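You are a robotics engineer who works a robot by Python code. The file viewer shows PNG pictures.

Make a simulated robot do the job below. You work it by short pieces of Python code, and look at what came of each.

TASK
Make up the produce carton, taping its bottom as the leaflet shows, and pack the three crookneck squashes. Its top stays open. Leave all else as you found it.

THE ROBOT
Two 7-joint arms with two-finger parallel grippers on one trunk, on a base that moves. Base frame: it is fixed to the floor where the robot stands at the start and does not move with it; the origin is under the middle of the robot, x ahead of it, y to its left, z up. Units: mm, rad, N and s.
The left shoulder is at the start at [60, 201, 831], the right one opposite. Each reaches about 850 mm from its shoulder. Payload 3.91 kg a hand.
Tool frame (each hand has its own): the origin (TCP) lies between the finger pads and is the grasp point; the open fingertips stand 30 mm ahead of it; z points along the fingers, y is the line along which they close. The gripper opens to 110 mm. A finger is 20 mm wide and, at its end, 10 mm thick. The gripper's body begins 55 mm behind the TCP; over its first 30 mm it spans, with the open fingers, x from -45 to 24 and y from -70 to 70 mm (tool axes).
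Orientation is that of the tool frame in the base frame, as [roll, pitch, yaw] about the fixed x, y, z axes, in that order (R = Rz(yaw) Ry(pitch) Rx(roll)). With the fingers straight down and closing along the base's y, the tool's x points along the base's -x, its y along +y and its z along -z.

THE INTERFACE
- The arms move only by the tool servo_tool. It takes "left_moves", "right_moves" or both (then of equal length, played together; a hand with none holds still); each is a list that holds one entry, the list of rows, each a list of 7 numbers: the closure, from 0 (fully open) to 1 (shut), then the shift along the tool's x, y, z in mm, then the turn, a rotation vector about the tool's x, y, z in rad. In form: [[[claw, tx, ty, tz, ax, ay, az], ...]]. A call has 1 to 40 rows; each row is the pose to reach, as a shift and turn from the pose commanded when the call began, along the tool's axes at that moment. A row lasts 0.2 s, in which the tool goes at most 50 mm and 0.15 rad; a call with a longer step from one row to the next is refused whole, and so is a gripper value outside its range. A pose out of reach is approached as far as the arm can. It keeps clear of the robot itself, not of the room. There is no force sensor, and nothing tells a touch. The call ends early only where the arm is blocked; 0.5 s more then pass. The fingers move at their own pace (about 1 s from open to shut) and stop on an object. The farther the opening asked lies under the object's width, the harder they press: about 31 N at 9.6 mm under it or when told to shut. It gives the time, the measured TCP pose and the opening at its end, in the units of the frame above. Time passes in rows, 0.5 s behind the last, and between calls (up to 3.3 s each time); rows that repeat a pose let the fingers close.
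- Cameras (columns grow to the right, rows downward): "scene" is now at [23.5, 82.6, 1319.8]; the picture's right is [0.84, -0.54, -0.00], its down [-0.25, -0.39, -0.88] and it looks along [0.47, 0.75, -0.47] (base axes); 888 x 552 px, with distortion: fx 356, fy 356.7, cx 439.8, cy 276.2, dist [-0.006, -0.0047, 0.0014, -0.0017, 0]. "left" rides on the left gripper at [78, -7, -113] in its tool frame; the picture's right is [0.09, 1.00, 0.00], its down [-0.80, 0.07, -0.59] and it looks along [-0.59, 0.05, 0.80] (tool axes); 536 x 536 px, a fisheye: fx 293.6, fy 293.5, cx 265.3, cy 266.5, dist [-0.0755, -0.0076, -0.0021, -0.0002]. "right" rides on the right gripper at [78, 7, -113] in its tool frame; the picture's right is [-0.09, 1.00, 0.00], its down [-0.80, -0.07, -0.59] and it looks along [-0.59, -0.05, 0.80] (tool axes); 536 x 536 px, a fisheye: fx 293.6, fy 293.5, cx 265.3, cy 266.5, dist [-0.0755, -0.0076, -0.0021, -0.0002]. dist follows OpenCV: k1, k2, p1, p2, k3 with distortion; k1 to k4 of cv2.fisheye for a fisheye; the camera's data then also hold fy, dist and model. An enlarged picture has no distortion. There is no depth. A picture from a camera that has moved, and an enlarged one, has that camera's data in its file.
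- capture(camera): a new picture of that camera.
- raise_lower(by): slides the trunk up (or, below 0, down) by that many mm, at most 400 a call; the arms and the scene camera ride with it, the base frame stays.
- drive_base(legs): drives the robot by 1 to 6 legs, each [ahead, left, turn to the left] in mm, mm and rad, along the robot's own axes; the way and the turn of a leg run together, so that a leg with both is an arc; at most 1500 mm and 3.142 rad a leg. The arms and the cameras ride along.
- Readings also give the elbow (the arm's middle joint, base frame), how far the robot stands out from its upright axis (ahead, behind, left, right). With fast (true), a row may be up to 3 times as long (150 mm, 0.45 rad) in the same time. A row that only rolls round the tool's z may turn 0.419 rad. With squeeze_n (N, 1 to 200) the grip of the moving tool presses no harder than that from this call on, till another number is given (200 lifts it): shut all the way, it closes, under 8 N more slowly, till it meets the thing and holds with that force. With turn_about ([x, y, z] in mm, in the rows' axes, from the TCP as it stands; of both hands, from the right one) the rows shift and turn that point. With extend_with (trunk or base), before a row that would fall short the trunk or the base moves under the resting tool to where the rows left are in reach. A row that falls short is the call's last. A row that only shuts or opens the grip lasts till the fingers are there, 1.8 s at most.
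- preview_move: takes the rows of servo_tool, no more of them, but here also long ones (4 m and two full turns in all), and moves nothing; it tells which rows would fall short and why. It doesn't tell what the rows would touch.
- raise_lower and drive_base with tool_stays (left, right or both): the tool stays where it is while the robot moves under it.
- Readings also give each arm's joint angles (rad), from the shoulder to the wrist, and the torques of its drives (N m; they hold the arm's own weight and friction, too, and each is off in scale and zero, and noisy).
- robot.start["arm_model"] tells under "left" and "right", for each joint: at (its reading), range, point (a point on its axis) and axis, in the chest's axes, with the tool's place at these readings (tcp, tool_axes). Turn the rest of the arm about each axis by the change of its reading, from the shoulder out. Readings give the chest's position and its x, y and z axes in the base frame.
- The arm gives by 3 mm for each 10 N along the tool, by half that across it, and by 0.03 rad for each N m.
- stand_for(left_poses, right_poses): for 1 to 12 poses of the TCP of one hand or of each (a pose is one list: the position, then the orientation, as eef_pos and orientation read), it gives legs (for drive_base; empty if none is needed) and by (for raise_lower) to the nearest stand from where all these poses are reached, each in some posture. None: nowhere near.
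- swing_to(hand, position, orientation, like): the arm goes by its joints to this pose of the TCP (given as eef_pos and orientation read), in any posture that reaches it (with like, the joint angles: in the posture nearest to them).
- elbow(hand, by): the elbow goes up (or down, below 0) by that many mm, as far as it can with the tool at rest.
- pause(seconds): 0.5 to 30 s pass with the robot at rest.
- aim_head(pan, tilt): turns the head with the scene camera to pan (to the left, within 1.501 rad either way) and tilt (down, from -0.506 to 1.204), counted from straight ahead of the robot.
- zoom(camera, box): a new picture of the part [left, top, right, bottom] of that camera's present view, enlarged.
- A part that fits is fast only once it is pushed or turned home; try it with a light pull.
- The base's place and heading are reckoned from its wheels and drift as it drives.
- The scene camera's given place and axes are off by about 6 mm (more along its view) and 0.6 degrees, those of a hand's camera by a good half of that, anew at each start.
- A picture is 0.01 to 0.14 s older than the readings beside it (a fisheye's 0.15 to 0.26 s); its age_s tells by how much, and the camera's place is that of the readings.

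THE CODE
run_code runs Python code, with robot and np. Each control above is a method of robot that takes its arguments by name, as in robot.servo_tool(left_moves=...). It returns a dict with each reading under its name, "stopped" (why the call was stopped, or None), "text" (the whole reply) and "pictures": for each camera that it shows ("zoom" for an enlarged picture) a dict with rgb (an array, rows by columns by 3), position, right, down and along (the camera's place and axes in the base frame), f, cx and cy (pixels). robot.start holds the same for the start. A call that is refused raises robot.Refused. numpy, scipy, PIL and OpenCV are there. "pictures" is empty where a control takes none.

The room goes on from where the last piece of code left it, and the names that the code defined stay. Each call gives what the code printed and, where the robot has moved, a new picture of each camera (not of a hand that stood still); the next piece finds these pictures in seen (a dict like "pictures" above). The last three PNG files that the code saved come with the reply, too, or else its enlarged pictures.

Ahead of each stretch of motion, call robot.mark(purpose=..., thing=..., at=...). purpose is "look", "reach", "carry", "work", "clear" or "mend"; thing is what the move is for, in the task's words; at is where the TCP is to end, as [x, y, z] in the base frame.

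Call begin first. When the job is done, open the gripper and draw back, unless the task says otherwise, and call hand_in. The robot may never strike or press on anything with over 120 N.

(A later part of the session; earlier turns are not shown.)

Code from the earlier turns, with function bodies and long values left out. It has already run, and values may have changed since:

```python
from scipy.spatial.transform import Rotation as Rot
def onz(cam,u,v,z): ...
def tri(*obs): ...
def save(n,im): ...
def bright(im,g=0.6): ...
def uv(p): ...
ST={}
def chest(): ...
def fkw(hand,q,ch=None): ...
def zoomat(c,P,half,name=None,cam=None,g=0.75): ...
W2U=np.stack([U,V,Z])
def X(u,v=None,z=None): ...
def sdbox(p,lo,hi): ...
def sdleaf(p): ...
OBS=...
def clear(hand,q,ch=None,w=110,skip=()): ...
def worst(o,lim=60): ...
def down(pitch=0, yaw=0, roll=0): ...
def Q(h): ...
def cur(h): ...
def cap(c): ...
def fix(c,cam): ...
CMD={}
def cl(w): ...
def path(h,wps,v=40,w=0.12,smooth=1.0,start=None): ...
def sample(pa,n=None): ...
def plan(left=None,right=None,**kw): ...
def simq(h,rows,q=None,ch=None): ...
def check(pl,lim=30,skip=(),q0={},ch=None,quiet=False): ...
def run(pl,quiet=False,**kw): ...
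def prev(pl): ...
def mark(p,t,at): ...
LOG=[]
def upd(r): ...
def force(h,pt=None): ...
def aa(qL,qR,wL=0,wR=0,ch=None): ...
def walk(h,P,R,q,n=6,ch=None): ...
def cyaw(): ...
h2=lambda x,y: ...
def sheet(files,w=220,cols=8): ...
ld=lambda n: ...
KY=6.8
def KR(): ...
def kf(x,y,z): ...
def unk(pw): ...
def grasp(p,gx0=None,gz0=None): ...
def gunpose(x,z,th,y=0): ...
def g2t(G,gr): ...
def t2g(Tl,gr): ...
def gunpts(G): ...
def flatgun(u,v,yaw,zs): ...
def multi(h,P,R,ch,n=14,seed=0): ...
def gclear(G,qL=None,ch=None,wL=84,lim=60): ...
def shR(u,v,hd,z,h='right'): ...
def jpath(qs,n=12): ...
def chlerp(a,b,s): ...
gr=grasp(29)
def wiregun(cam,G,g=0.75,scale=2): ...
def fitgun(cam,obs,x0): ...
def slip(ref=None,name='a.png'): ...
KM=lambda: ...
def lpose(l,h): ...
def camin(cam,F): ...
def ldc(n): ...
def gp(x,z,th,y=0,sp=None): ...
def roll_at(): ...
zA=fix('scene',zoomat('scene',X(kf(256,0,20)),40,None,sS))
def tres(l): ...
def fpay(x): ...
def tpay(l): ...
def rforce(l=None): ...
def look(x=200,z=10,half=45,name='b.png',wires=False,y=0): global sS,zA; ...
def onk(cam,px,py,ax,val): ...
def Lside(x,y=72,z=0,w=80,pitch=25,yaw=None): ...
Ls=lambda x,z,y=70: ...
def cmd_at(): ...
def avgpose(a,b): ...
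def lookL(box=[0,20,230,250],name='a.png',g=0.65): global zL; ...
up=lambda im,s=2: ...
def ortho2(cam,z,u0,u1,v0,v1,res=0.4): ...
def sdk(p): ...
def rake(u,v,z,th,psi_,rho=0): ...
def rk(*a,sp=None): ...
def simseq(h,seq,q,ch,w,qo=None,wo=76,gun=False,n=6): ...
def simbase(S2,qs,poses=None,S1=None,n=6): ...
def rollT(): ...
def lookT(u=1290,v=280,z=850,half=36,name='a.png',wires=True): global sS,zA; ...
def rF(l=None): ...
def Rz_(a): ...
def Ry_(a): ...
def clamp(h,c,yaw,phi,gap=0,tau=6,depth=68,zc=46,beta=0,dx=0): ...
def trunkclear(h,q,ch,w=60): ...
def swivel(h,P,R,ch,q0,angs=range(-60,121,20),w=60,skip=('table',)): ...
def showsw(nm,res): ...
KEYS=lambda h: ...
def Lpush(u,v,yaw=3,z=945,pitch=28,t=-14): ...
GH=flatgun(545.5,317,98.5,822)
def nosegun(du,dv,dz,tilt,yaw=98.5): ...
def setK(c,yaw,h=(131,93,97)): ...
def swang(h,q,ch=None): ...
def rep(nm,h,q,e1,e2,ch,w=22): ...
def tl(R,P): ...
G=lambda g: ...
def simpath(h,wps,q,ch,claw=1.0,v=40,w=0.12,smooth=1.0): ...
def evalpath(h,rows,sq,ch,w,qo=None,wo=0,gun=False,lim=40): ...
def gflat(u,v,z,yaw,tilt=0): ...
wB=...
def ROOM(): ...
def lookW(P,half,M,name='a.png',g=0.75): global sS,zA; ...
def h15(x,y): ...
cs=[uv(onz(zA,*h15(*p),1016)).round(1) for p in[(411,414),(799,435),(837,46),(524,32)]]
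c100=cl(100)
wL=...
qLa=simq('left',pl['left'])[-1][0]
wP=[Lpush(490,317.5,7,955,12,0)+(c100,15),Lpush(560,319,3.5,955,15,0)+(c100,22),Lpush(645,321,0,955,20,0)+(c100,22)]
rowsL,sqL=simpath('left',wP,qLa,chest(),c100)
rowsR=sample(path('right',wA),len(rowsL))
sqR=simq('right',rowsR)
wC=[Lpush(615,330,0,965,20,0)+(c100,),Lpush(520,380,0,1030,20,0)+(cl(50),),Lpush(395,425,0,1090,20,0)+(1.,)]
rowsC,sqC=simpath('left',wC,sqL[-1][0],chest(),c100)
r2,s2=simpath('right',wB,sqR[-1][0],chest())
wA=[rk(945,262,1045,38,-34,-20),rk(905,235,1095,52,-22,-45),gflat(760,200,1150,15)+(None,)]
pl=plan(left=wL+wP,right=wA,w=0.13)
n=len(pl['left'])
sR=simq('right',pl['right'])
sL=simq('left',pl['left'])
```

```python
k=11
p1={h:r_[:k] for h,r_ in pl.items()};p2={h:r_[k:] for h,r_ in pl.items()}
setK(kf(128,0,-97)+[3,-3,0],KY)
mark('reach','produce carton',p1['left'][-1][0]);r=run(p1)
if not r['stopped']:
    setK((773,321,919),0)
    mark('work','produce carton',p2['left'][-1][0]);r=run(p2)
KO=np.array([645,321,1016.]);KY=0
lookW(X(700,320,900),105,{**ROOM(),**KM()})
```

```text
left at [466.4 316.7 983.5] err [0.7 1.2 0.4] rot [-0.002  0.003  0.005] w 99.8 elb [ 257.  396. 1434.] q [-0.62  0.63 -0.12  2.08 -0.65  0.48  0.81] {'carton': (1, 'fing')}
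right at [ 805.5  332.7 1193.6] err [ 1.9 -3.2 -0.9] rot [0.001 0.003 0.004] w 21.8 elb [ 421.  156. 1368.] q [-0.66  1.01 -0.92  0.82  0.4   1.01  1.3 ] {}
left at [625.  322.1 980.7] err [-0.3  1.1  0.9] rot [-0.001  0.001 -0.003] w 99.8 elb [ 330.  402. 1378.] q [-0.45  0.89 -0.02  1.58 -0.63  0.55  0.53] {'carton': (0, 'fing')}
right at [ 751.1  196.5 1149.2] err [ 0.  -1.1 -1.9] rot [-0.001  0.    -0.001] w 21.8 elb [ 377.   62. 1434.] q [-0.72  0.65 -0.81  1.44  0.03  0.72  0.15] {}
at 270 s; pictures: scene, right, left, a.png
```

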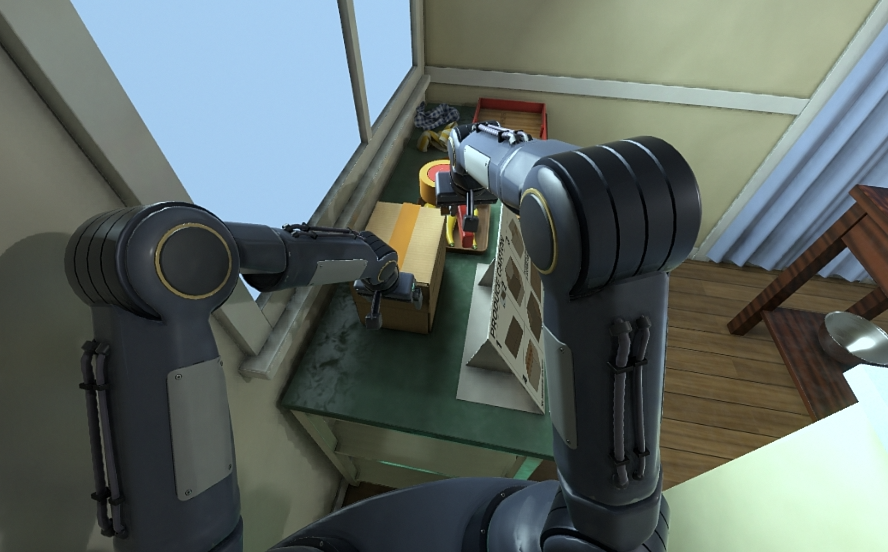

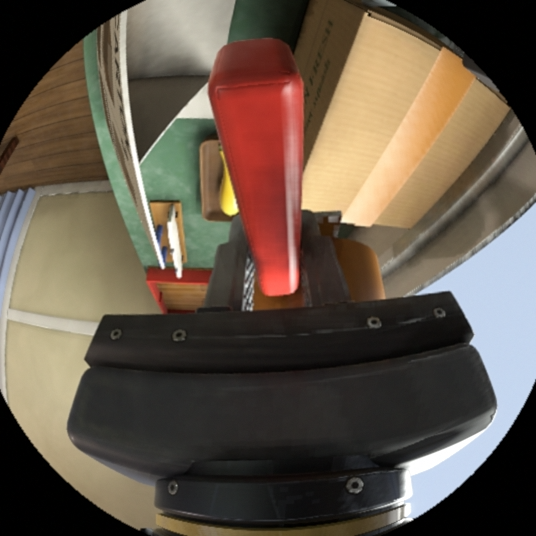

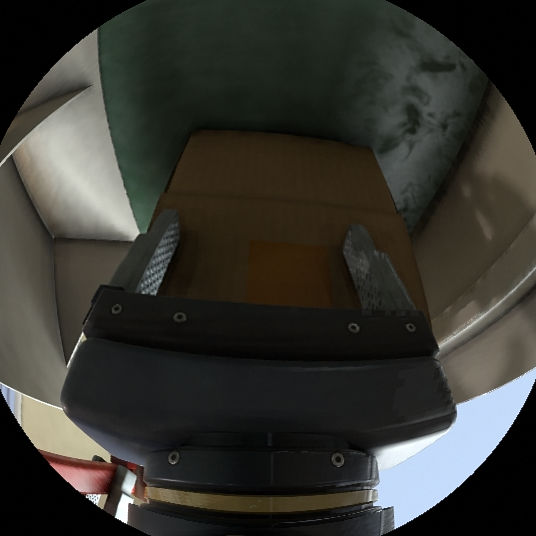

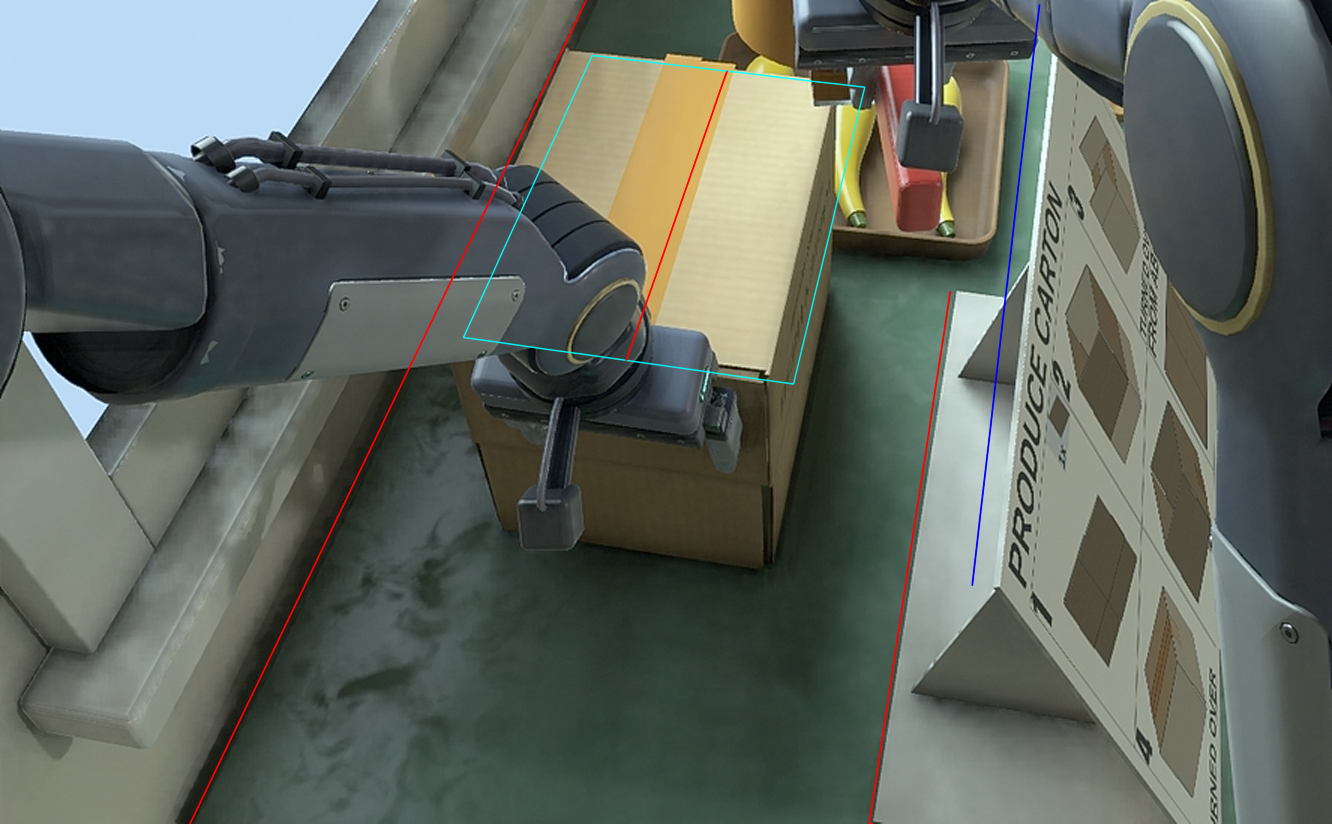

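```python
print([uv(onz(zA,*h15(*p),1016)).round(1) for p in[(769,380),(568,50)]],[uv(onz(zA,*h15(*p),822)).round(1) for p in[(765,569),(503,531)]])
print('leaf top',[uv(onz(zA,*h15(*p),1086)).round(1) for p in[(999,588),(1050,60)]])
setK((773,335,919),0)
wC=[Lpush(615,328,0,962,20,0)+(c100,25),Lpush(520,370,0,1030,20,0)+(cl(50),),Lpush(395,405,0,1090,20,0)+(1.,)]
wB1=[gflat(615,220,1138,55,3)+(None,),gflat(548,262,1100,92,12)+(None,),G(nosegun(0,-50,130,22))+(None,30),G(nosegun(0,-50,48,20))+(None,25)]
rl=sample(path('left',wC));rr=sample(path('right',wB1));print(len(rl),len(rr))
d=4;n=len(rr)+d
pl={'left':rl+[rl[-1]]*(n-len(rl)),'right':[(CMD['right'][0],CMD['right'][1],1.0)]*d+rr}
sR=simq('right',pl['right']);sL=simq('left',pl['left']);print(max(x[1] for x in sR),evalpath('right',pl['right'],sR,chest(),22,None,0,True,60));print(evalpath('left',pl['left'],sL,chest(),60))
print([aa(a[0],b[0],100,22)[0] for a,b in zip(sL,sR)])
print([gclear(t2g(r_[:2],gr),a[0],None,100,200).get('left',(200,))[0] for r_,a in zip(pl['right'],sL)])
print([swang('right',x[0]) for x in sR]);prev(pl)
```

```text
[array([ 645.2,  242. , 1016. ]), array([ 903.4,  430.1, 1016. ])] [array([648.1, 248. , 822. ]), array([645.8, 422.2, 822. ])]
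leaf top [array([ 494.6,  113.6, 1086. ]), array([ 857.6,  114.9, 1086. ])]
10 19
0.0005068759220687981 {'trunk': (38, 0), 'g_leaf': (33, 'handle', 13), 'g_carton': (30, 'roller', 14), 'g_sill': (19, 'roller', 18), 'g_wall': (50, 'roller', 18), 'leaf': (34, 'cam', 21), 'carton': (31, 'body', 22), 'g_table': (50, 'roller', 22)}
{'carton': (2, 'fing', 0), 'wall': (23, 'el', 7)}
[93, 107, 129, 139, 156, 176, 187, 197, 205, 195, 181, 166, 152, 139, 127, 116, 104, 92, 90, 88, 91, 94, 95]
[92, 102, 119, 143, 168, 190, 200, 200, 200, 200, 200, 177, 155, 133, 110, 88, 72, 74, 88, 105, 123, 139, 142]
[-7, -7, -7, -7, -6, -3, 1, 4, 7, 9, 11, 12, 12, 12, 12, 12, 11, 9, 7, 7, 7, 7, 7]
every row is in reach
at 270 s; pictures: scene
```

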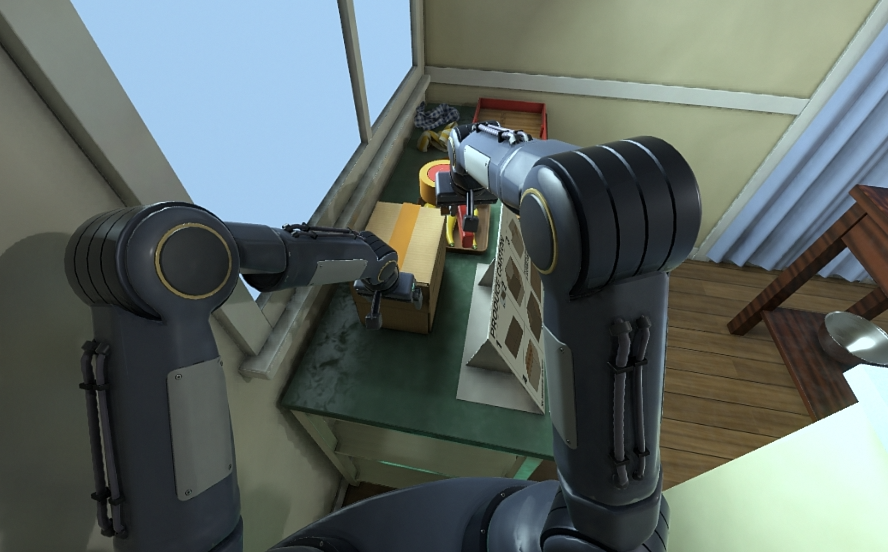

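```python
mark('carry','tape dispenser',pl['right'][-1][0]);r=run(pl)
sS=fix('scene',cap('scene'));zA=fix('scene',zoomat('scene',X(560,340,900),105,None,sS));save('a.png',wiregun(zA,t2g(cur('right'),gr),0.75,1.5))
c=slip(name='b.png')
```

```text
left at [ 373.6  406.8 1115.5] err [-1.7  1.8  0.7] rot [-0.001  0.004 -0.   ] w 0.1 elb [  34.  453. 1454.] q [-0.35 -0.07  0.01  2.28 -0.46  0.75  0.23] {'wall': (24, 'el')}
right at [544.  279.6 974.7] err [ 0.9 -3.4 -0.9] rot [-0.002 -0.007 -0.001] w 21.8 elb [ 416.   88. 1411.] q [-0.6   0.78 -0.3   1.79  0.02  0.62 -0.98] {}
at 275 s; pictures: scene, right, left, a.png, b.png
```

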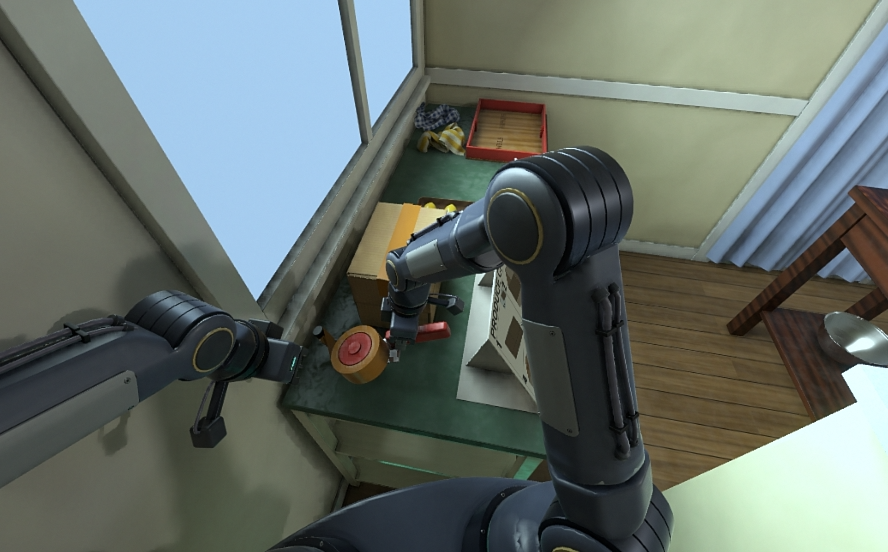

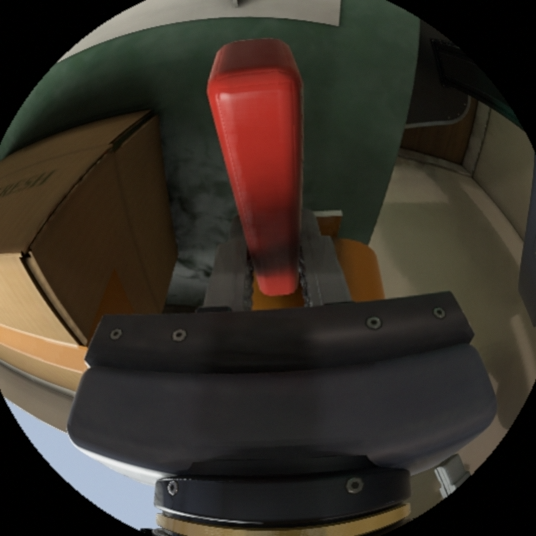

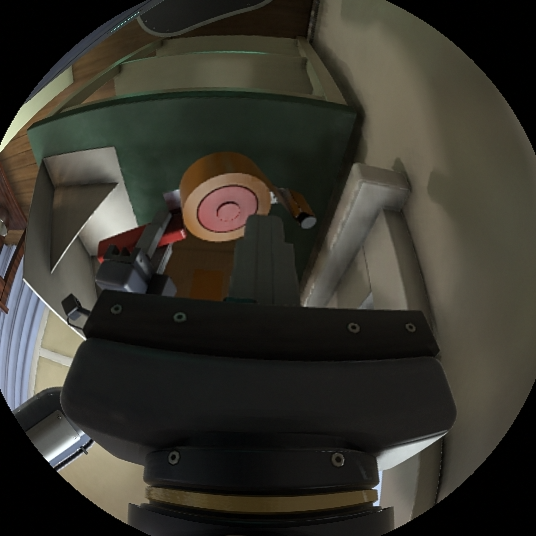

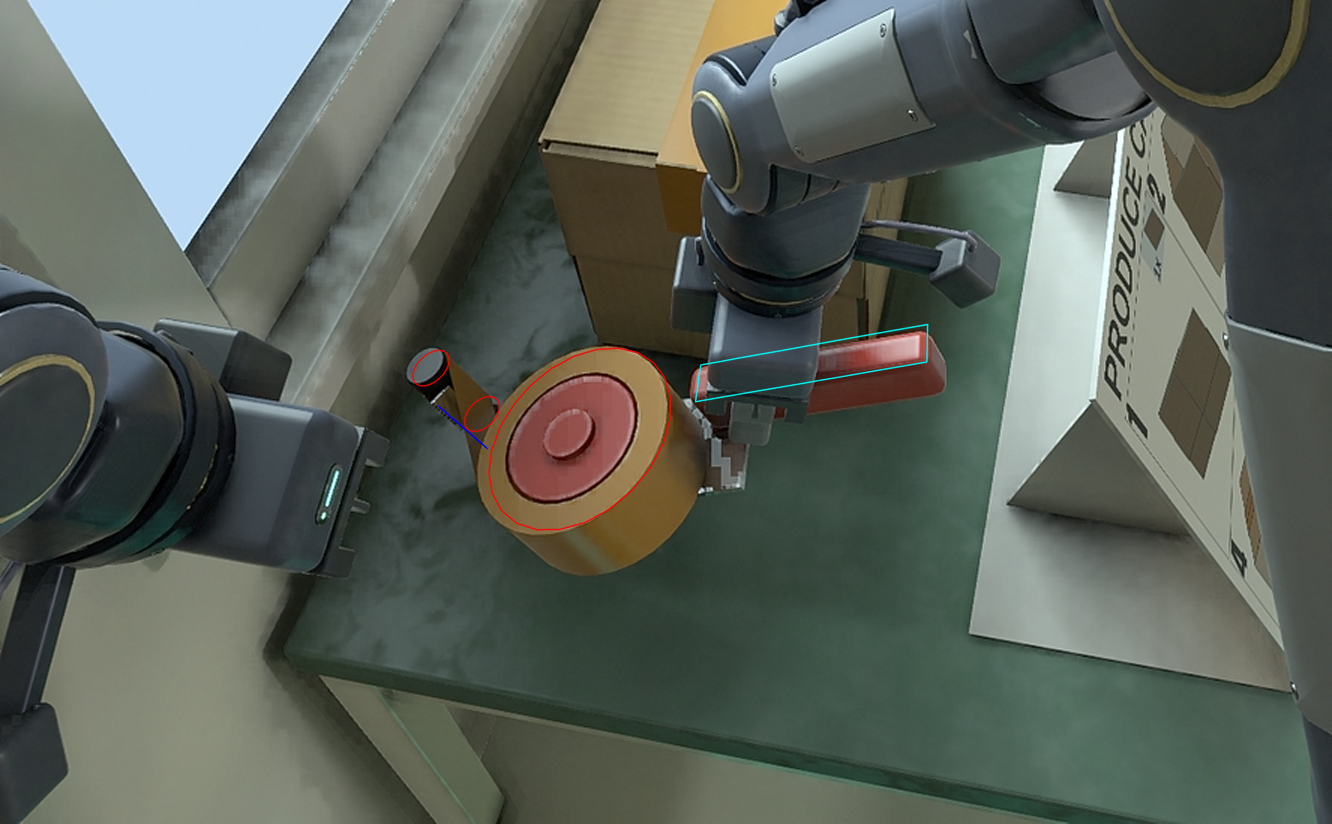

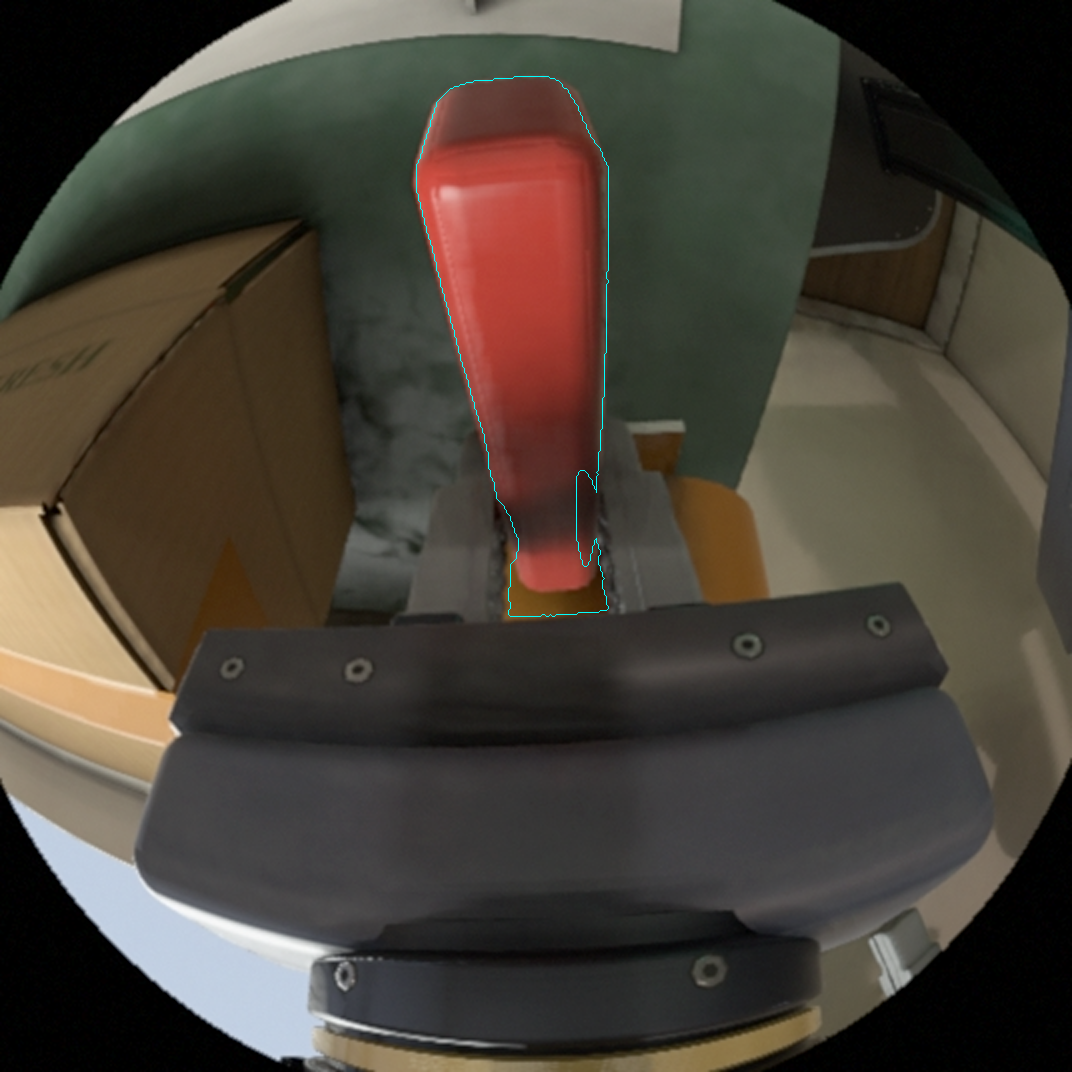

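```python
ch=chest()
def sdleaf2(p): return sdleaf(p+[0,13,-3])
OBS['leaf']=sdleaf2
q=Q('right')
for a in [(0,-25,15,15),(0,-12,7,10),(0,-5,4,5),(0,0,0,0)]:
    q,e1,e2=walk('right',*G(nosegun(*a)),q,6,ch);rep(str(a),'right',q,e1,e2,ch,22)
q=walk('right',*G(nosegun(0,-12,7,10)),Q('right'),8,ch)[0]
res=swivel('right',*G(nosegun(0,-12,7,10)),ch,q,[0,5],22,('table','carton'))
for r_ in res:
    q2,e1,e2=walk('right',*G(GH),r_[3],6,ch);rep('from %d'%r_[0],'right',q2,e1,e2,ch,22)
for L in LOG:
    if 'right_eef_pos' in L and np.linalg.norm(uv(L['right_eef_pos'])-[571,287,861])<25: print(uv(L['right_eef_pos']).round(),uv(L['right_elbow']).round())
print([k for k in ST][:40])
```

```text
(0, -25, 15, 15) err 0.0 0.0 q [-0.48  0.89 -0.2   1.78  0.07  0.47 -1.06] elb [ 450.  100. 1379.] sw 10 trunk 53 {'carton': (23, 'body')}
(0, -12, 7, 10) err 0.0 0.0 q [-0.35  0.94 -0.1   1.79  0.1   0.35 -1.15] elb [ 478.   89. 1359.] sw 15 trunk 65 {'carton': (20, 'body')}
(0, -5, 4, 5) err 0.0 0.0 q [-0.21  0.98  0.01  1.8   0.11  0.25 -1.24] elb [ 507.   69. 1335.] sw 20 trunk 79 {'table': (30, 'fing'), 'leaf': (34, 'fa'), 'carton': (19, 'body')}
(0, 0, 0, 0) err 0.0 0.0 q [-0.06  1.05  0.13  1.8   0.09  0.17 -1.33] elb [ 535.   44. 1303.] sw 27 trunk 94 {'table': (9, 'fing'), 'leaf': (7, 'fa'), 'supp': (36, 'cam'), 'carton': (17, 'body')}
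from 0 err 0.0 0.0 q [-0.2   1.04 -0.05  1.8   0.8   0.23 -1.96] elb [ 515.   77. 1319.] sw 18 trunk 81 {'table': (9, 'fing'), 'leaf': (14, 'fa'), 'supp': (36, 'cam'), 'carton': (17, 'body')}
from 5 err 0.0 0.0 q [-0.14  1.04  0.03  1.8   0.56  0.19 -1.75] elb [ 524.   64. 1314.] sw 22 trunk 86 {'table': (9, 'fing'), 'leaf': (11, 'fa'), 'supp': (36, 'cam'), 'carton': (17, 'body')}
['stopped', 'time_s', 'left_eef_pos', 'left_orientation', 'left_gripper_width', 'left_joint angles', 'left_joint torques', 'left_elbow', 'right_eef_pos', 'right_orientation', 'right_gripper_width', 'right_joint angles', 'right_joint torques', 'right_elbow', 'trunk travel left (down, up)', 'robot x, y, heading', 'stands out', 'chest position', 'chest axes', 'head pan, tilt', 'stopped in leg 1', "left joints allow a turn about the tool's z of", "right joints allow a turn about the tool's z of"]
at 275 s; pictures: none, as the robot has not moved
```

```python
pl=plan(right=[G(nosegun(0,-25,16,15))+(None,25),G(nosegun(0,-10,8,9))+(None,20),G(nosegun(0,-2,5,3))+(None,15),G(nosegun(0,0,1,0))+(None,10)],w=0.07)
check(pl);mark('carry','tape dispenser',pl['right'][-1][0]);r=run(pl);print(force('right'))
sS=fix('scene',cap('scene'));zA=fix('scene',zoomat('scene',X(560,300,920),105,None,sS));save('a.png',wiregun(zA,t2g(cur('right'),gr),0.75,1.5))
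cL=fix('left',cap('left'));zL=fix('left',zoomat('left',X(540,360,850),110,None,cL));save('b.png',up(bright(zL['rgb'],0.7),1.5))
```

```text
right 9 rows; ikerr 0.0 0.0 q [-0.05  1.04  0.13  1.8   0.08  0.17 -1.32] elb [ 535.   43. 1304.] {'carton': (17, 'body', 7), 'table': (10, 'fing', 8), 'leaf': (7, 'fa', 8)}
arm-arm (121, 'body', 'wr', 0)
right at [547.9 305.6 859.3] err [ 1.  -2.2 -2.8] rot [-0.003 -0.001  0.001] w 21.8 elb [ 536.   42. 1304.] q [-0.05  1.05  0.13  1.81  0.09  0.16 -1.33] {'table': (7, 'fing'), 'leaf': (5, 'fa'), 'carton': (17, 'body')}
[-0.9  1.4  3.6]
at 278 s; pictures: scene, right, a.png, b.png
```

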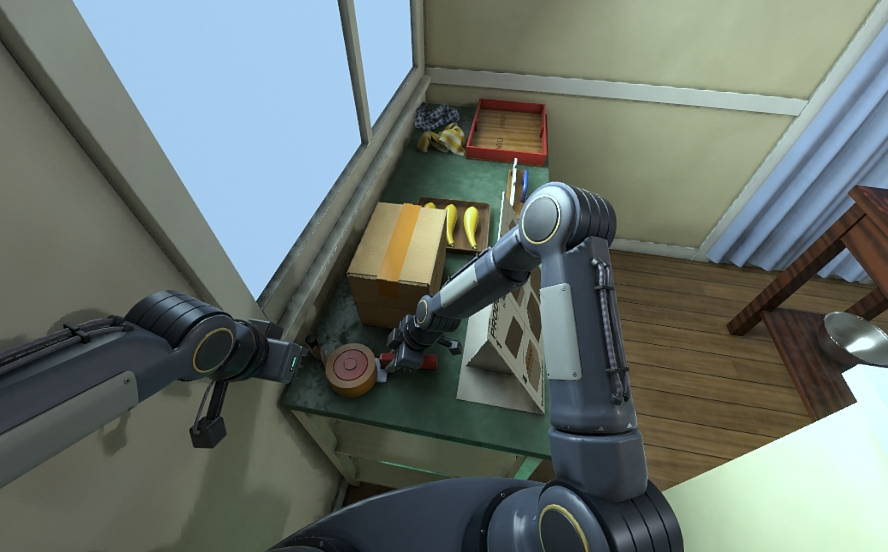

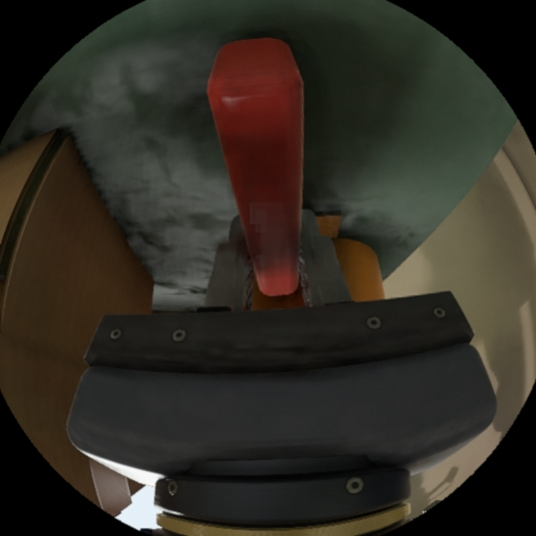

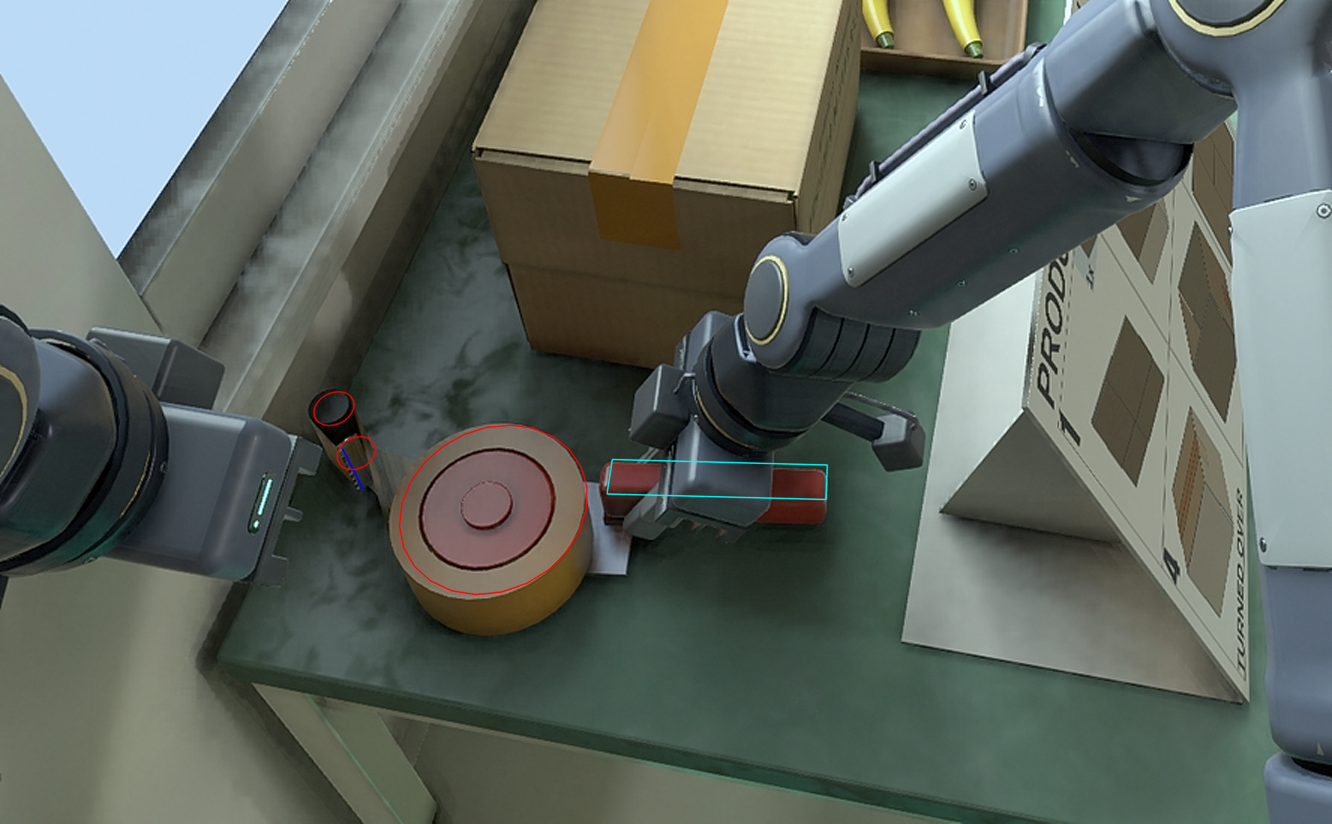

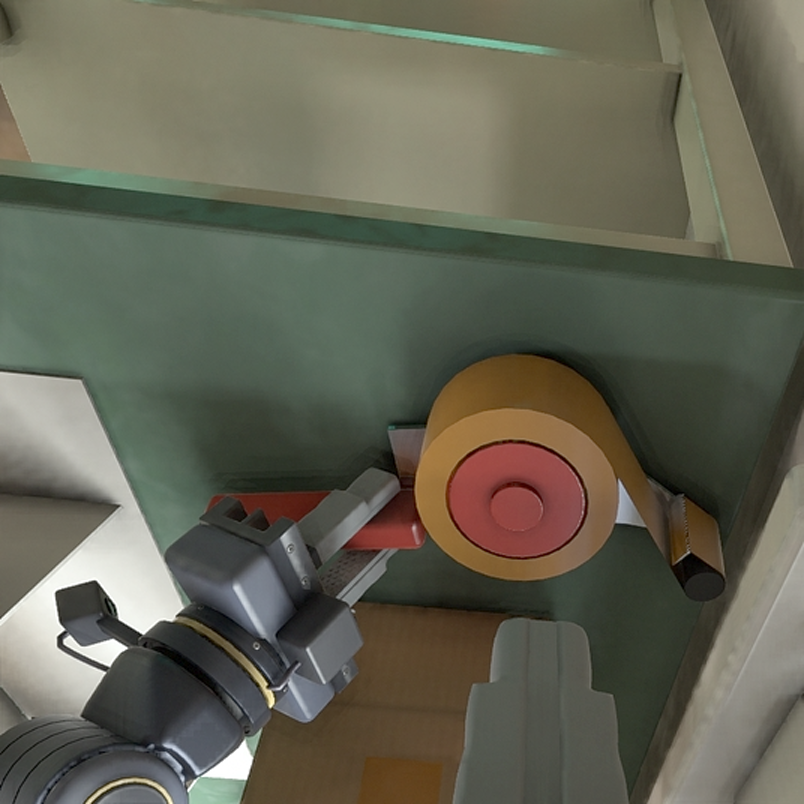

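```python
p,e=tri((zA,*h15(627,575)),(zL,*h15(389,427)));print(uv(p).round(1),e)
p,e=tri((zA,*h15(902,641)),(zL,*h15(81,378)));print('foot corner',uv(p).round(1),e)
z2=fix('left',zoomat('left',X(520,330,830),45,None,cL));save('b.png',up(bright(z2['rgb'],0.6),1.5))
z3=fix('scene',zoomat('scene',X(520,360,835),30,None,sS));save('a.png',up(bright(z3['rgb'],0.6),1.5))
```

```text
[506.9 318.6 820.8] [0.6, 0.6]
foot corner [495.6 155.  821.1] [1.2, 1.2]
at 278 s; pictures: b.png, a.png
```

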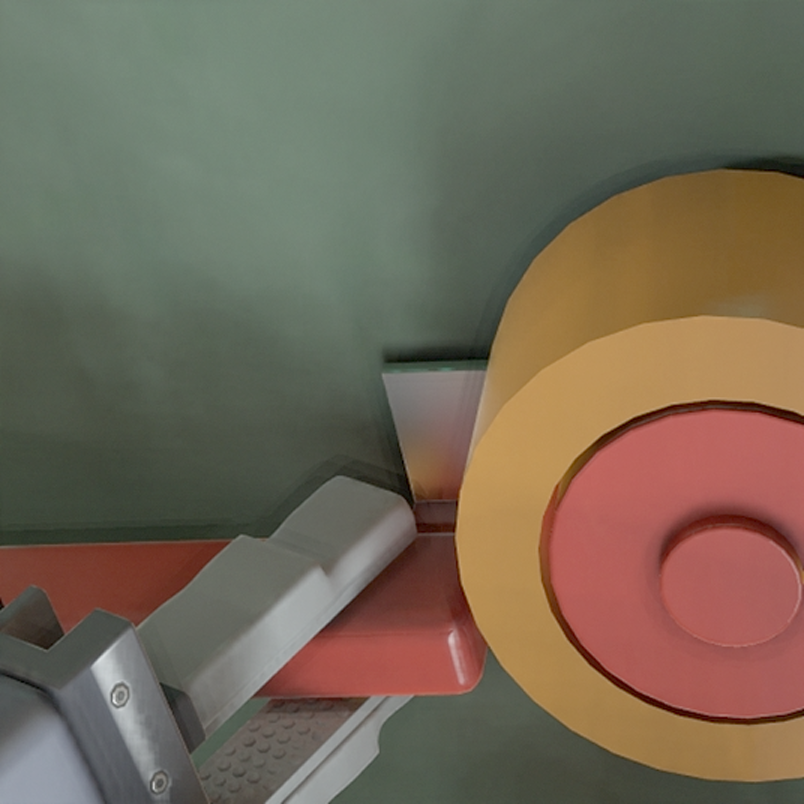

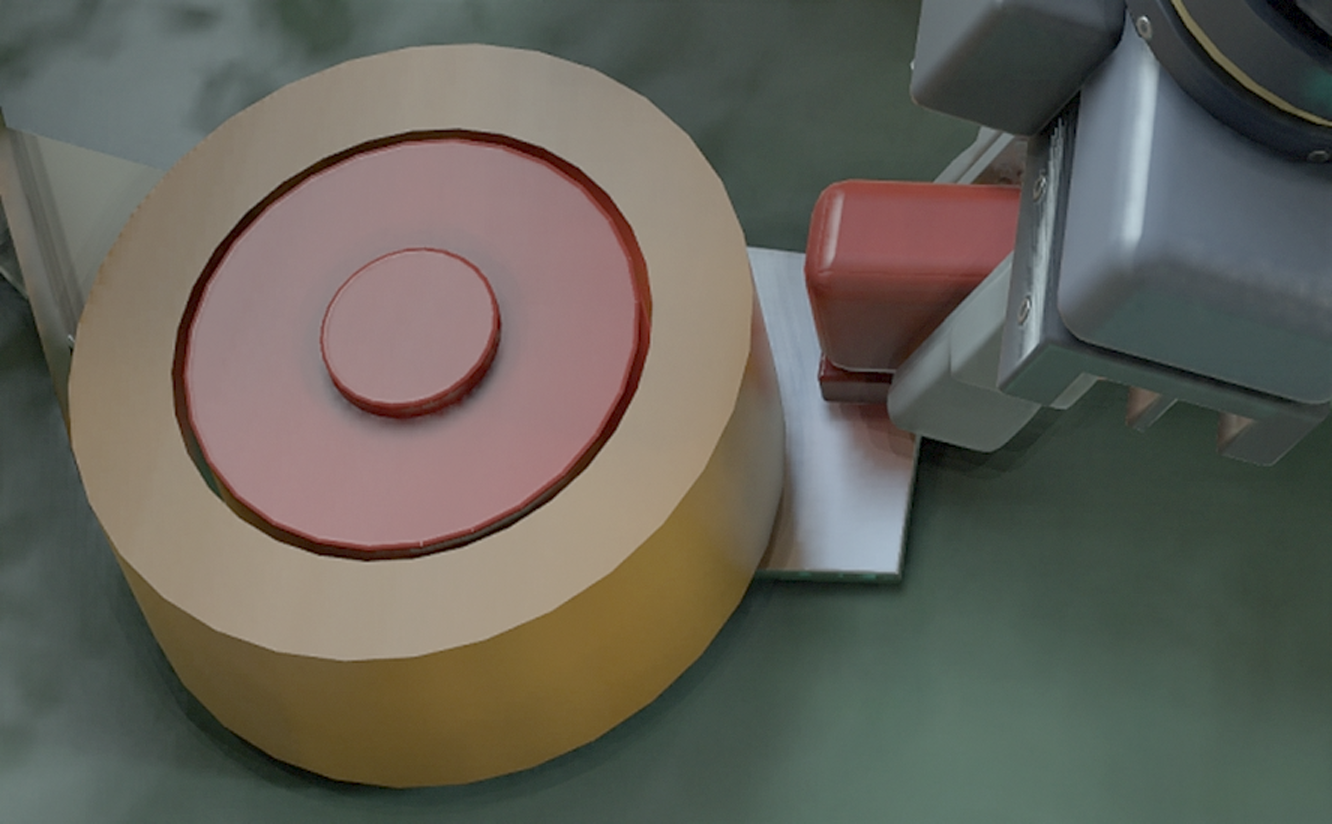

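```python
KL,KW,KH=257.,183.,194.
ca,cb=28.,35.
def Rth(th): return Ry_(th)   # near end up / far end down
def cpose(h,c,th,pitch,gap=0,yaw=1.0):
    """c: clamp axis centre (u,v,z); hand pose touching the long wall"""
    s=1 if h=='left' else -1;toe,rho=(4,15) if h=='left' else (-1.5,0)
    R=W2U@down(pitch,yaw)@Rot.from_euler('x',np.radians(toe)).as_matrix()@Rot.from_euler('z',np.radians(rho)).as_matrix()
    pt=np.array([-9,-14,0.]) if h=='left' else np.array([0,14,0.])
    return X(np.array(c,float)+Rz_(yaw)@[0,s*(KW/2+gap),0]-R@pt),W2U.T@R
def kbox(c,th,yaw=1.0):
    R=Rz_(yaw)@Ry_(th);return np.array(c,float)+R@[KL/2-ca,0,-(KH/2-cb)],R
def kclear(h,P,R,c,th,yaw=1.0):
    cc,Rk=kbox(c,th,yaw);pts=[]
    for x in(-24,24):
        for y in np.linspace(-70,70,15):
            for z in(-55,-100): pts.append([x,y,z])
    for y in(-22,0,22):
        for z in(-58,-100): pts.append([-45,y,z])
    for x in np.linspace(-24,24,7):
        for y in(-70,-40,40,70): pts.append([x,y,-55])
    for d in([20,0,0],[0,0,20],[20,0,20]): pts.append(np.array([78,0,-113])+d)
    p=(P+np.array(pts,float)@R.T)@W2U.T;return int(sdbox((p-cc)@Rk,-np.array([KL,KW,KH])/2,np.array([KL,KW,KH])/2).min()),int(min(OBS['sill'](p).min(),OBS['wall'](p).min())),int(OBS['leaf'](p).min())
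c0=np.array([645.5+ca,334,1016-cb]);uE=587+KH-cb
def cpath(th,c0=c0,uE=uE,vE=326):
    s=th/90;t=np.radians(th);e=14*np.clip(th/25,0,1)*np.clip((90-th)/14,0,1)
    return np.array([c0[0]+(uE-c0[0])*s**1.6,c0[1]+(vE-c0[1])*min(1,s*1.5),822+(KL-ca)*np.sin(t)+(KH-cb)*np.cos(t)+e])
pR=lambda th:75-th
pL=lambda th:56-th*44/90
ch=chest();OBS['gun']=lambda p:np.minimum(sdbox(p,[455,338,822],[565,520,880]),sdbox(p,[530,205,822],[578,345,872]))
qR=Q('right');qL=Q('left')
for P_ in [(X(546,285,930),down(25,92)),(X(550,250,985),down(40,50)),cpose('right',c0+[-65,0,10],0,72,12)]:
    qR,e1,e2=walk('right',*P_,qR,8,ch);rep('R',"right",qR,e1,e2,ch,22)
qL,e1,e2=walk('left',*cpose('left',c0+[-65,0,35],0,54,10),qL,10,ch);rep('L','left',qL,e1,e2,ch,0)
kc=OBS.pop('carton')
for th in range(0,91,10):
    c=cpath(th);a=cpose('right',c,th,pR(th));b=cpose('left',c,th,pL(th))
    qR,e1,e2=walk('right',*a,qR,4,ch);qL,e3,e4=walk('left',*b,qL,4,ch)
    print(th,c.round(),'R',e1,qR.round(1),swang('right',qR),worst(clear('right',qR,ch,0),30),kclear('right',*a,c,th),'| L',e3,qL.round(1),swang('left',qL),worst(clear('left',qL,ch,0),25),kclear('left',*b,c,th),aa(qL,qR)[0])
OBS['carton']=kc
```

```text
R err 0.0 0.0 q [-0.23  0.82 -0.01  1.91  0.15  0.26 -1.17] elb [ 481.   40. 1376.] sw 19 trunk 77 {'leaf': (25, 'wr'), 'carton': (24, 'body'), 'gun': (28, 'fing')}
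R err 0.0 0.0 q [-0.23  0.61  0.06  2.26  0.48 -0.36 -0.83] elb [ 444.   -3. 1414.] sw 21 trunk 76 {'leaf': (13, 'wr')}
R err 0.0 0.0 q [-0.37  1.01  0.07  2.19  0.84 -1.47 -0.33] elb [ 483.  109. 1343.] sw 23 trunk 63 {'leaf': (31, 'body'), 'carton': (5, 'fing')}
L err 0.0 0.0 q [-0.46  0.76 -0.53  1.97 -0.7  -0.51  0.19] elb [ 296.  414. 1405.] sw 0 trunk 56 {'wall': (8, 'body'), 'sill': (18, 'cam'), 'carton': (17, 'fing')}
0 [674. 334. 981.] R 0.0 [-0.3  1.1  0.   2.   0.7 -1.4 -0.4] 20 {'leaf': (28, 'fa')} (19, 207, 54) | L 0.0 [-0.4  1.  -0.5  1.7 -0.6 -0.5  0.2] -3 {'wall': (18, 'body'), 'sill': (9, 'cam')} (12, 15, 254) 72
10 [ 676.  333. 1024.] R 0.0 [-0.3  0.8  0.1  2.   0.9 -1.1 -0.6] 22 {} (19, 214, 31) | L 0.0 [-0.4  0.8 -0.3  1.7 -0.8 -0.2  0.3] 6 {'wall': (19, 'body')} (14, 16, 248) 72
20 [ 680.  331. 1061.] R 0.0 [-0.3  0.7  0.1  2.   1.2 -0.9 -0.9] 23 {} (19, 231, 31) | L 0.0 [-0.1  0.7  0.1  1.6 -0.9  0.1  0.3] 23 {'wall': (-8, 'el')} (16, 18, 246) 72
30 [ 686.  330. 1088.] R 0.0 [-0.2  0.6  0.2  1.8  1.6 -0.8 -1.3] 25 {} (19, 243, 40) | L 0.0 [-0.   0.7  0.3  1.5 -0.8  0.4  0.1] 31 {'wall': (-28, 'el')} (19, 19, 249) 73
40 [ 693.  329. 1105.] R 0.0 [-0.1  0.6  0.3  1.7  1.9 -0.9 -1.7] 28 {} (19, 244, 59) | L 0.0 [-0.   0.7  0.4  1.4 -0.7  0.6  0. ] 34 {'wall': (-30, 'el')} (22, 20, 253) 75
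50 [ 702.  327. 1114.] R 0.0 [-0.1  0.6  0.4  1.5  2.2 -1.  -2. ] 32 {} (19, 245, 73) | L 0.0 [-0.   0.8  0.4  1.3 -0.7  0.8 -0. ] 36 {'wall': (-26, 'el')} (24, 21, 255) 74
60 [ 711.  326. 1114.] R 0.0 [ 0.   0.7  0.4  1.4  2.3 -1.2 -2.2] 36 {} (19, 246, 80) | L 0.0 [-0.1  0.9  0.4  1.1 -0.7  0.9 -0.1] 38 {'wall': (-19, 'el')} (26, 22, 255) 73
70 [ 722.  326. 1106.] R 0.0 [ 0.   0.8  0.4  1.2  2.4 -1.3 -2.3] 39 {} (19, 246, 77) | L 0.0 [-0.1  0.9  0.4  1.  -0.6  1.  -0.1] 39 {'wall': (-11, 'el')} (26, 22, 253) 72
80 [ 734.  326. 1085.] R 0.0 [ 0.1  0.9  0.5  0.9  2.5 -1.5 -2.4] 42 {} (19, 246, 60) | L 0.0 [-0.1  1.   0.4  0.8 -0.6  1.2 -0.2] 39 {'wall': (0, 'el')} (22, 22, 248) 72
90 [ 746.  326. 1051.] R 0.0 [ 0.1  1.1  0.5  0.7  2.6 -1.7 -2.5] 44 {} (19, 246, 30) | L 0.0 [-0.2  1.2  0.4  0.6 -0.6  1.3 -0.2] 40 {'wall': (3, 'el')} (18, 22, 242) 72
at 278 s; pictures: none, as the robot has not moved
```

```python
print([uv(onz(zA,*h15(*p),978)).round() for p in[(208,340),(495,3),(530,40),(320,330)]])
ca,cb=28.,28.
def cpose(h,c,th,pitch,gap=0,yaw=1.0):
    s=1 if h=='left' else -1;toe,rho=(3,12) if h=='left' else (-1.5,0)
    R=W2U@down(pitch,yaw)@Rot.from_euler('x',np.radians(toe)).as_matrix()@Rot.from_euler('z',np.radians(rho)).as_matrix()
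    pt=np.array([-9,-14,0.]) if h=='left' else np.array([0,14,0.])
    return X(np.array(c,float)+Rz_(yaw)@[0,s*(KW/2+gap),0]-R@pt),W2U.T@R
c0=np.array([645.5+ca,334,1016-cb]);uE=587+KH-cb
def cpath(th,c0=c0,uE=uE,vE=328):
    s=th/90;t=np.radians(th);e=14*np.clip(th/25,0,1)*np.clip((90-th)/14,0,1)
    return np.array([c0[0]+(uE-c0[0])*s**1.6,c0[1]+(vE-c0[1])*min(1,s*1.5),822+(KL-ca)*np.sin(t)+(KH-cb)*np.cos(t)+e])
pR=lambda th:74-th*87/90
pL=lambda th:20-th*5/90
wR=[(X(547,300,885),down(28,97),cl(48),20),(X(548,292,940),down(24,90),cl(48),30),(X(555,280,985),down(36,55),cl(25)),(X(585,232,995),down(62,12),1.0),cpose('right',c0+[-40,0,0],0,pR(0),10)+(1.0,30),cpose('right',c0,0,pR(0),8)+(1.0,20)]
wL=[(X(560,432,1075),down(20,0),1.0),cpose('left',c0+[-10,0,65],0,pL(0),6)+(1.0,30),cpose('left',c0,0,pL(0),6)+(1.0,15)]
rr,sR=simpath('right',wR,Q('right'),ch,cl(48));rl,sL=simpath('left',wL,Q('left'),ch)
print(len(rr),len(rl),evalpath('right',rr,sR,ch,10,None,0,False,35),[swang('right',x[0]) for x in sR]);print(evalpath('left',rl,sL,ch,0,None,0,False,35),[swang('left',x[0]) for x in sL])
print([kclear('right',a[0],a[1],c0,0)[0] for a in rr],[kclear('left',a[0],a[1],c0,0)[:2] for a in rl])
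qR=sR[-1][0];qL=sL[-1][0];kc=OBS.pop('carton')
for th in range(0,91,10):
    c=cpath(th);a=cpose('right',c,th,pR(th));b=cpose('left',c,th,pL(th))
    qR,e1,e2=walk('right',*a,qR,4,ch);qL,e3,e4=walk('left',*b,qL,4,ch)
    print(th,c.round(),'R',e1,qR.round(1),swang('right',qR),worst(clear('right',qR,ch,0),30),kclear('right',*a,c,th),'| L',e3,qL.round(1),swang('left',qL),worst(clear('left',qL,ch,0),25),kclear('left',*b,c,th),aa(qL,qR)[0])
OBS['carton']=kc
```

```text
[array([527., 534., 978.]), array([805., 474., 978.]), array([775., 441., 978.]), array([543., 479., 978.])]
23 15 {'table': (10, 'fing', 0), 'leaf': (6, 'fa', 0), 'supp': (34, 'cam', 0), 'gun': (-25, 'fing', 0), 'carton': (0, 'fing', 18)} [27, 26, 23, 19, 17, 16, 16, 16, 15, 15, 15, 15, 15, 15, 15, 15, 15, 14, 13, 11, 11, 10, 10]
{'wall': (-1, 'el', 11), 'carton': (6, 'fing', 10)} [24, 23, 22, 21, 20, 20, 21, 22, 23, 24, 24, 24, 23, 23, 23]
[20, 21, 24, 28, 28, 29, 31, 36, 43, 51, 60, 70, 81, 89, 96, 99, 102, 94, 77, 57, 38, 24, 21] [(293, 59), (265, 54), (231, 49), (198, 44), (168, 39), (143, 33), (123, 27), (107, 20), (91, 14), (76, 11), (62, 11), (48, 11), (34, 11), (22, 11), (20, 11)]
0 [674. 334. 988.] R 0.0 [-0.5  1.  -0.2  2.   0.8 -1.2 -0.3] 10 {} (21, 208, 50) | L 0.0 [-0.2  0.9  0.1  1.3 -0.5  0.7 -0.1] 23 {'wall': (1, 'el')} (20, 17, 250) 81
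10 [ 676.  333. 1031.] R 0.0 [-0.5  0.8 -0.2  2.   1.  -1.  -0.5] 12 {} (21, 216, 33) | L 0.0 [-0.2  0.9  0.1  1.3 -0.4  0.8 -0.1] 24 {'wall': (4, 'el')} (18, 18, 247) 79
20 [ 681.  332. 1068.] R 0.0 [-0.5  0.7 -0.1  2.   1.3 -0.8 -0.9] 14 {} (21, 233, 32) | L 0.0 [-0.2  0.8  0.1  1.2 -0.4  0.9 -0.1] 25 {'wall': (8, 'el')} (17, 19, 249) 75
30 [ 687.  331. 1094.] R 0.0 [-0.4  0.6 -0.1  1.8  1.7 -0.7 -1.4] 17 {} (21, 242, 45) | L 0.0 [-0.2  0.8  0.1  1.1 -0.4  1.  -0.2] 25 {'wall': (12, 'el')} (16, 20, 254) 73
40 [ 695.  330. 1110.] R 0.0 [-0.3  0.6  0.1  1.7  2.  -0.8 -1.8] 22 {} (21, 243, 64) | L 0.0 [-0.2  0.9  0.1  1.1 -0.4  1.1 -0.2] 26 {'wall': (16, 'el')} (17, 21, 258) 72
50 [ 705.  329. 1118.] R 0.0 [-0.2  0.6  0.2  1.5  2.3 -0.9 -2. ] 26 {} (21, 244, 78) | L 0.0 [-0.2  0.9  0.1  1.  -0.4  1.1 -0.2] 26 {'wall': (20, 'el')} (18, 22, 260) 72
60 [ 715.  328. 1117.] R 0.0 [-0.1  0.7  0.2  1.3  2.4 -1.1 -2.2] 29 {} (21, 244, 83) | L 0.0 [-0.2  0.9  0.1  0.9 -0.4  1.2 -0.2] 26 {'wall': (24, 'el')} (22, 23, 258) 73
70 [ 727.  328. 1108.] R 0.0 [-0.1  0.8  0.3  1.1  2.5 -1.3 -2.4] 32 {} (21, 244, 80) | L 0.0 [-0.2  1.   0.1  0.8 -0.4  1.2 -0.2] 26 {} (25, 23, 255) 73
80 [ 739.  328. 1086.] R 0.0 [-0.   0.9  0.3  0.9  2.6 -1.5 -2.4] 34 {} (21, 244, 62) | L 0.0 [-0.2  1.1  0.1  0.8 -0.4  1.2 -0.2] 26 {} (23, 23, 249) 72
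90 [ 753.  328. 1051.] R 0.0 [ 0.   1.1  0.3  0.7  2.7 -1.6 -2.5] 36 {} (21, 244, 33) | L 0.0 [-0.2  1.2  0.1  0.7 -0.4  1.2 -0.2] 26 {'wall': (22, 'el')} (16, 23, 243) 71
at 278 s; pictures: none, as the robot has not moved
```

```python
P,R=CMD['right']
mark('clear','tape dispenser',P+[0,0,80])
r=run({'right':[(P-[0,0,1.2],R,1.0),(P-[0,0,1.2],R,cl(48))]})
r=upd(robot.elbow(hand='left',by=22));print(r['stopped'],uv(ST['left_elbow']).round(),swang('left',Q('left')),uv(cur('left')[0]-CMD['left'][0]).round(1))
pl=plan(left=wL,right=wR);check(pl,lim=20);prev(pl)
sS=fix('scene',cap('scene'));zA=fix('scene',zoomat('scene',X(560,300,920),105,None,sS));save('a.png',wiregun(zA,GH,0.75,1.5))
```

```text
right at [547.2 306.1 858. ] err [ 0.3 -1.7 -2.9] rot [-0.003 -0.001  0.001] w 48.0 elb [ 536.   44. 1305.] q [-0.05  1.05  0.13  1.81  0.09  0.16 -1.33] {'table': (6, 'fing'), 'leaf': (5, 'fa'), 'gun': (-10, 'fing'), 'carton': (18, 'body')}
None [  39.  371. 1470.] 8 [ 1.   0.2 -0.3]
left 22 rows; ikerr 18.8 0.082 q [ 2.23 -1.45  1.71  1.46  1.44  1.02 -1.17] elb [ 377.  206. 1270.] {'carton': (-8, 'fing', 20), 'wall': (17, 'body', 12)}
right 22 rows; ikerr 0.0 0.0 q [-0.47  1.04 -0.19  2.02  0.78 -1.25 -0.27] elb [ 466.  131. 1345.] {'table': (13, 'fing', 0), 'leaf': (7, 'fa', 0), 'gun': (-9, 'fing', 0), 'carton': (5, 'fing', 17)}
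arm-arm (-39, 'el', 'fa', 16)
left hand would fall short: row 15, 16, 17, 18, 19, 20, 21, 22 (row 15: joint 1 at its end (1 is at the shoulder); short by 11.0 mm and 0.0 rad; another posture of the arm reaches the last pose; with extend_with the robot looks for a place from which the rows are in reach)
at 282 s; pictures: scene, right, a.png
```

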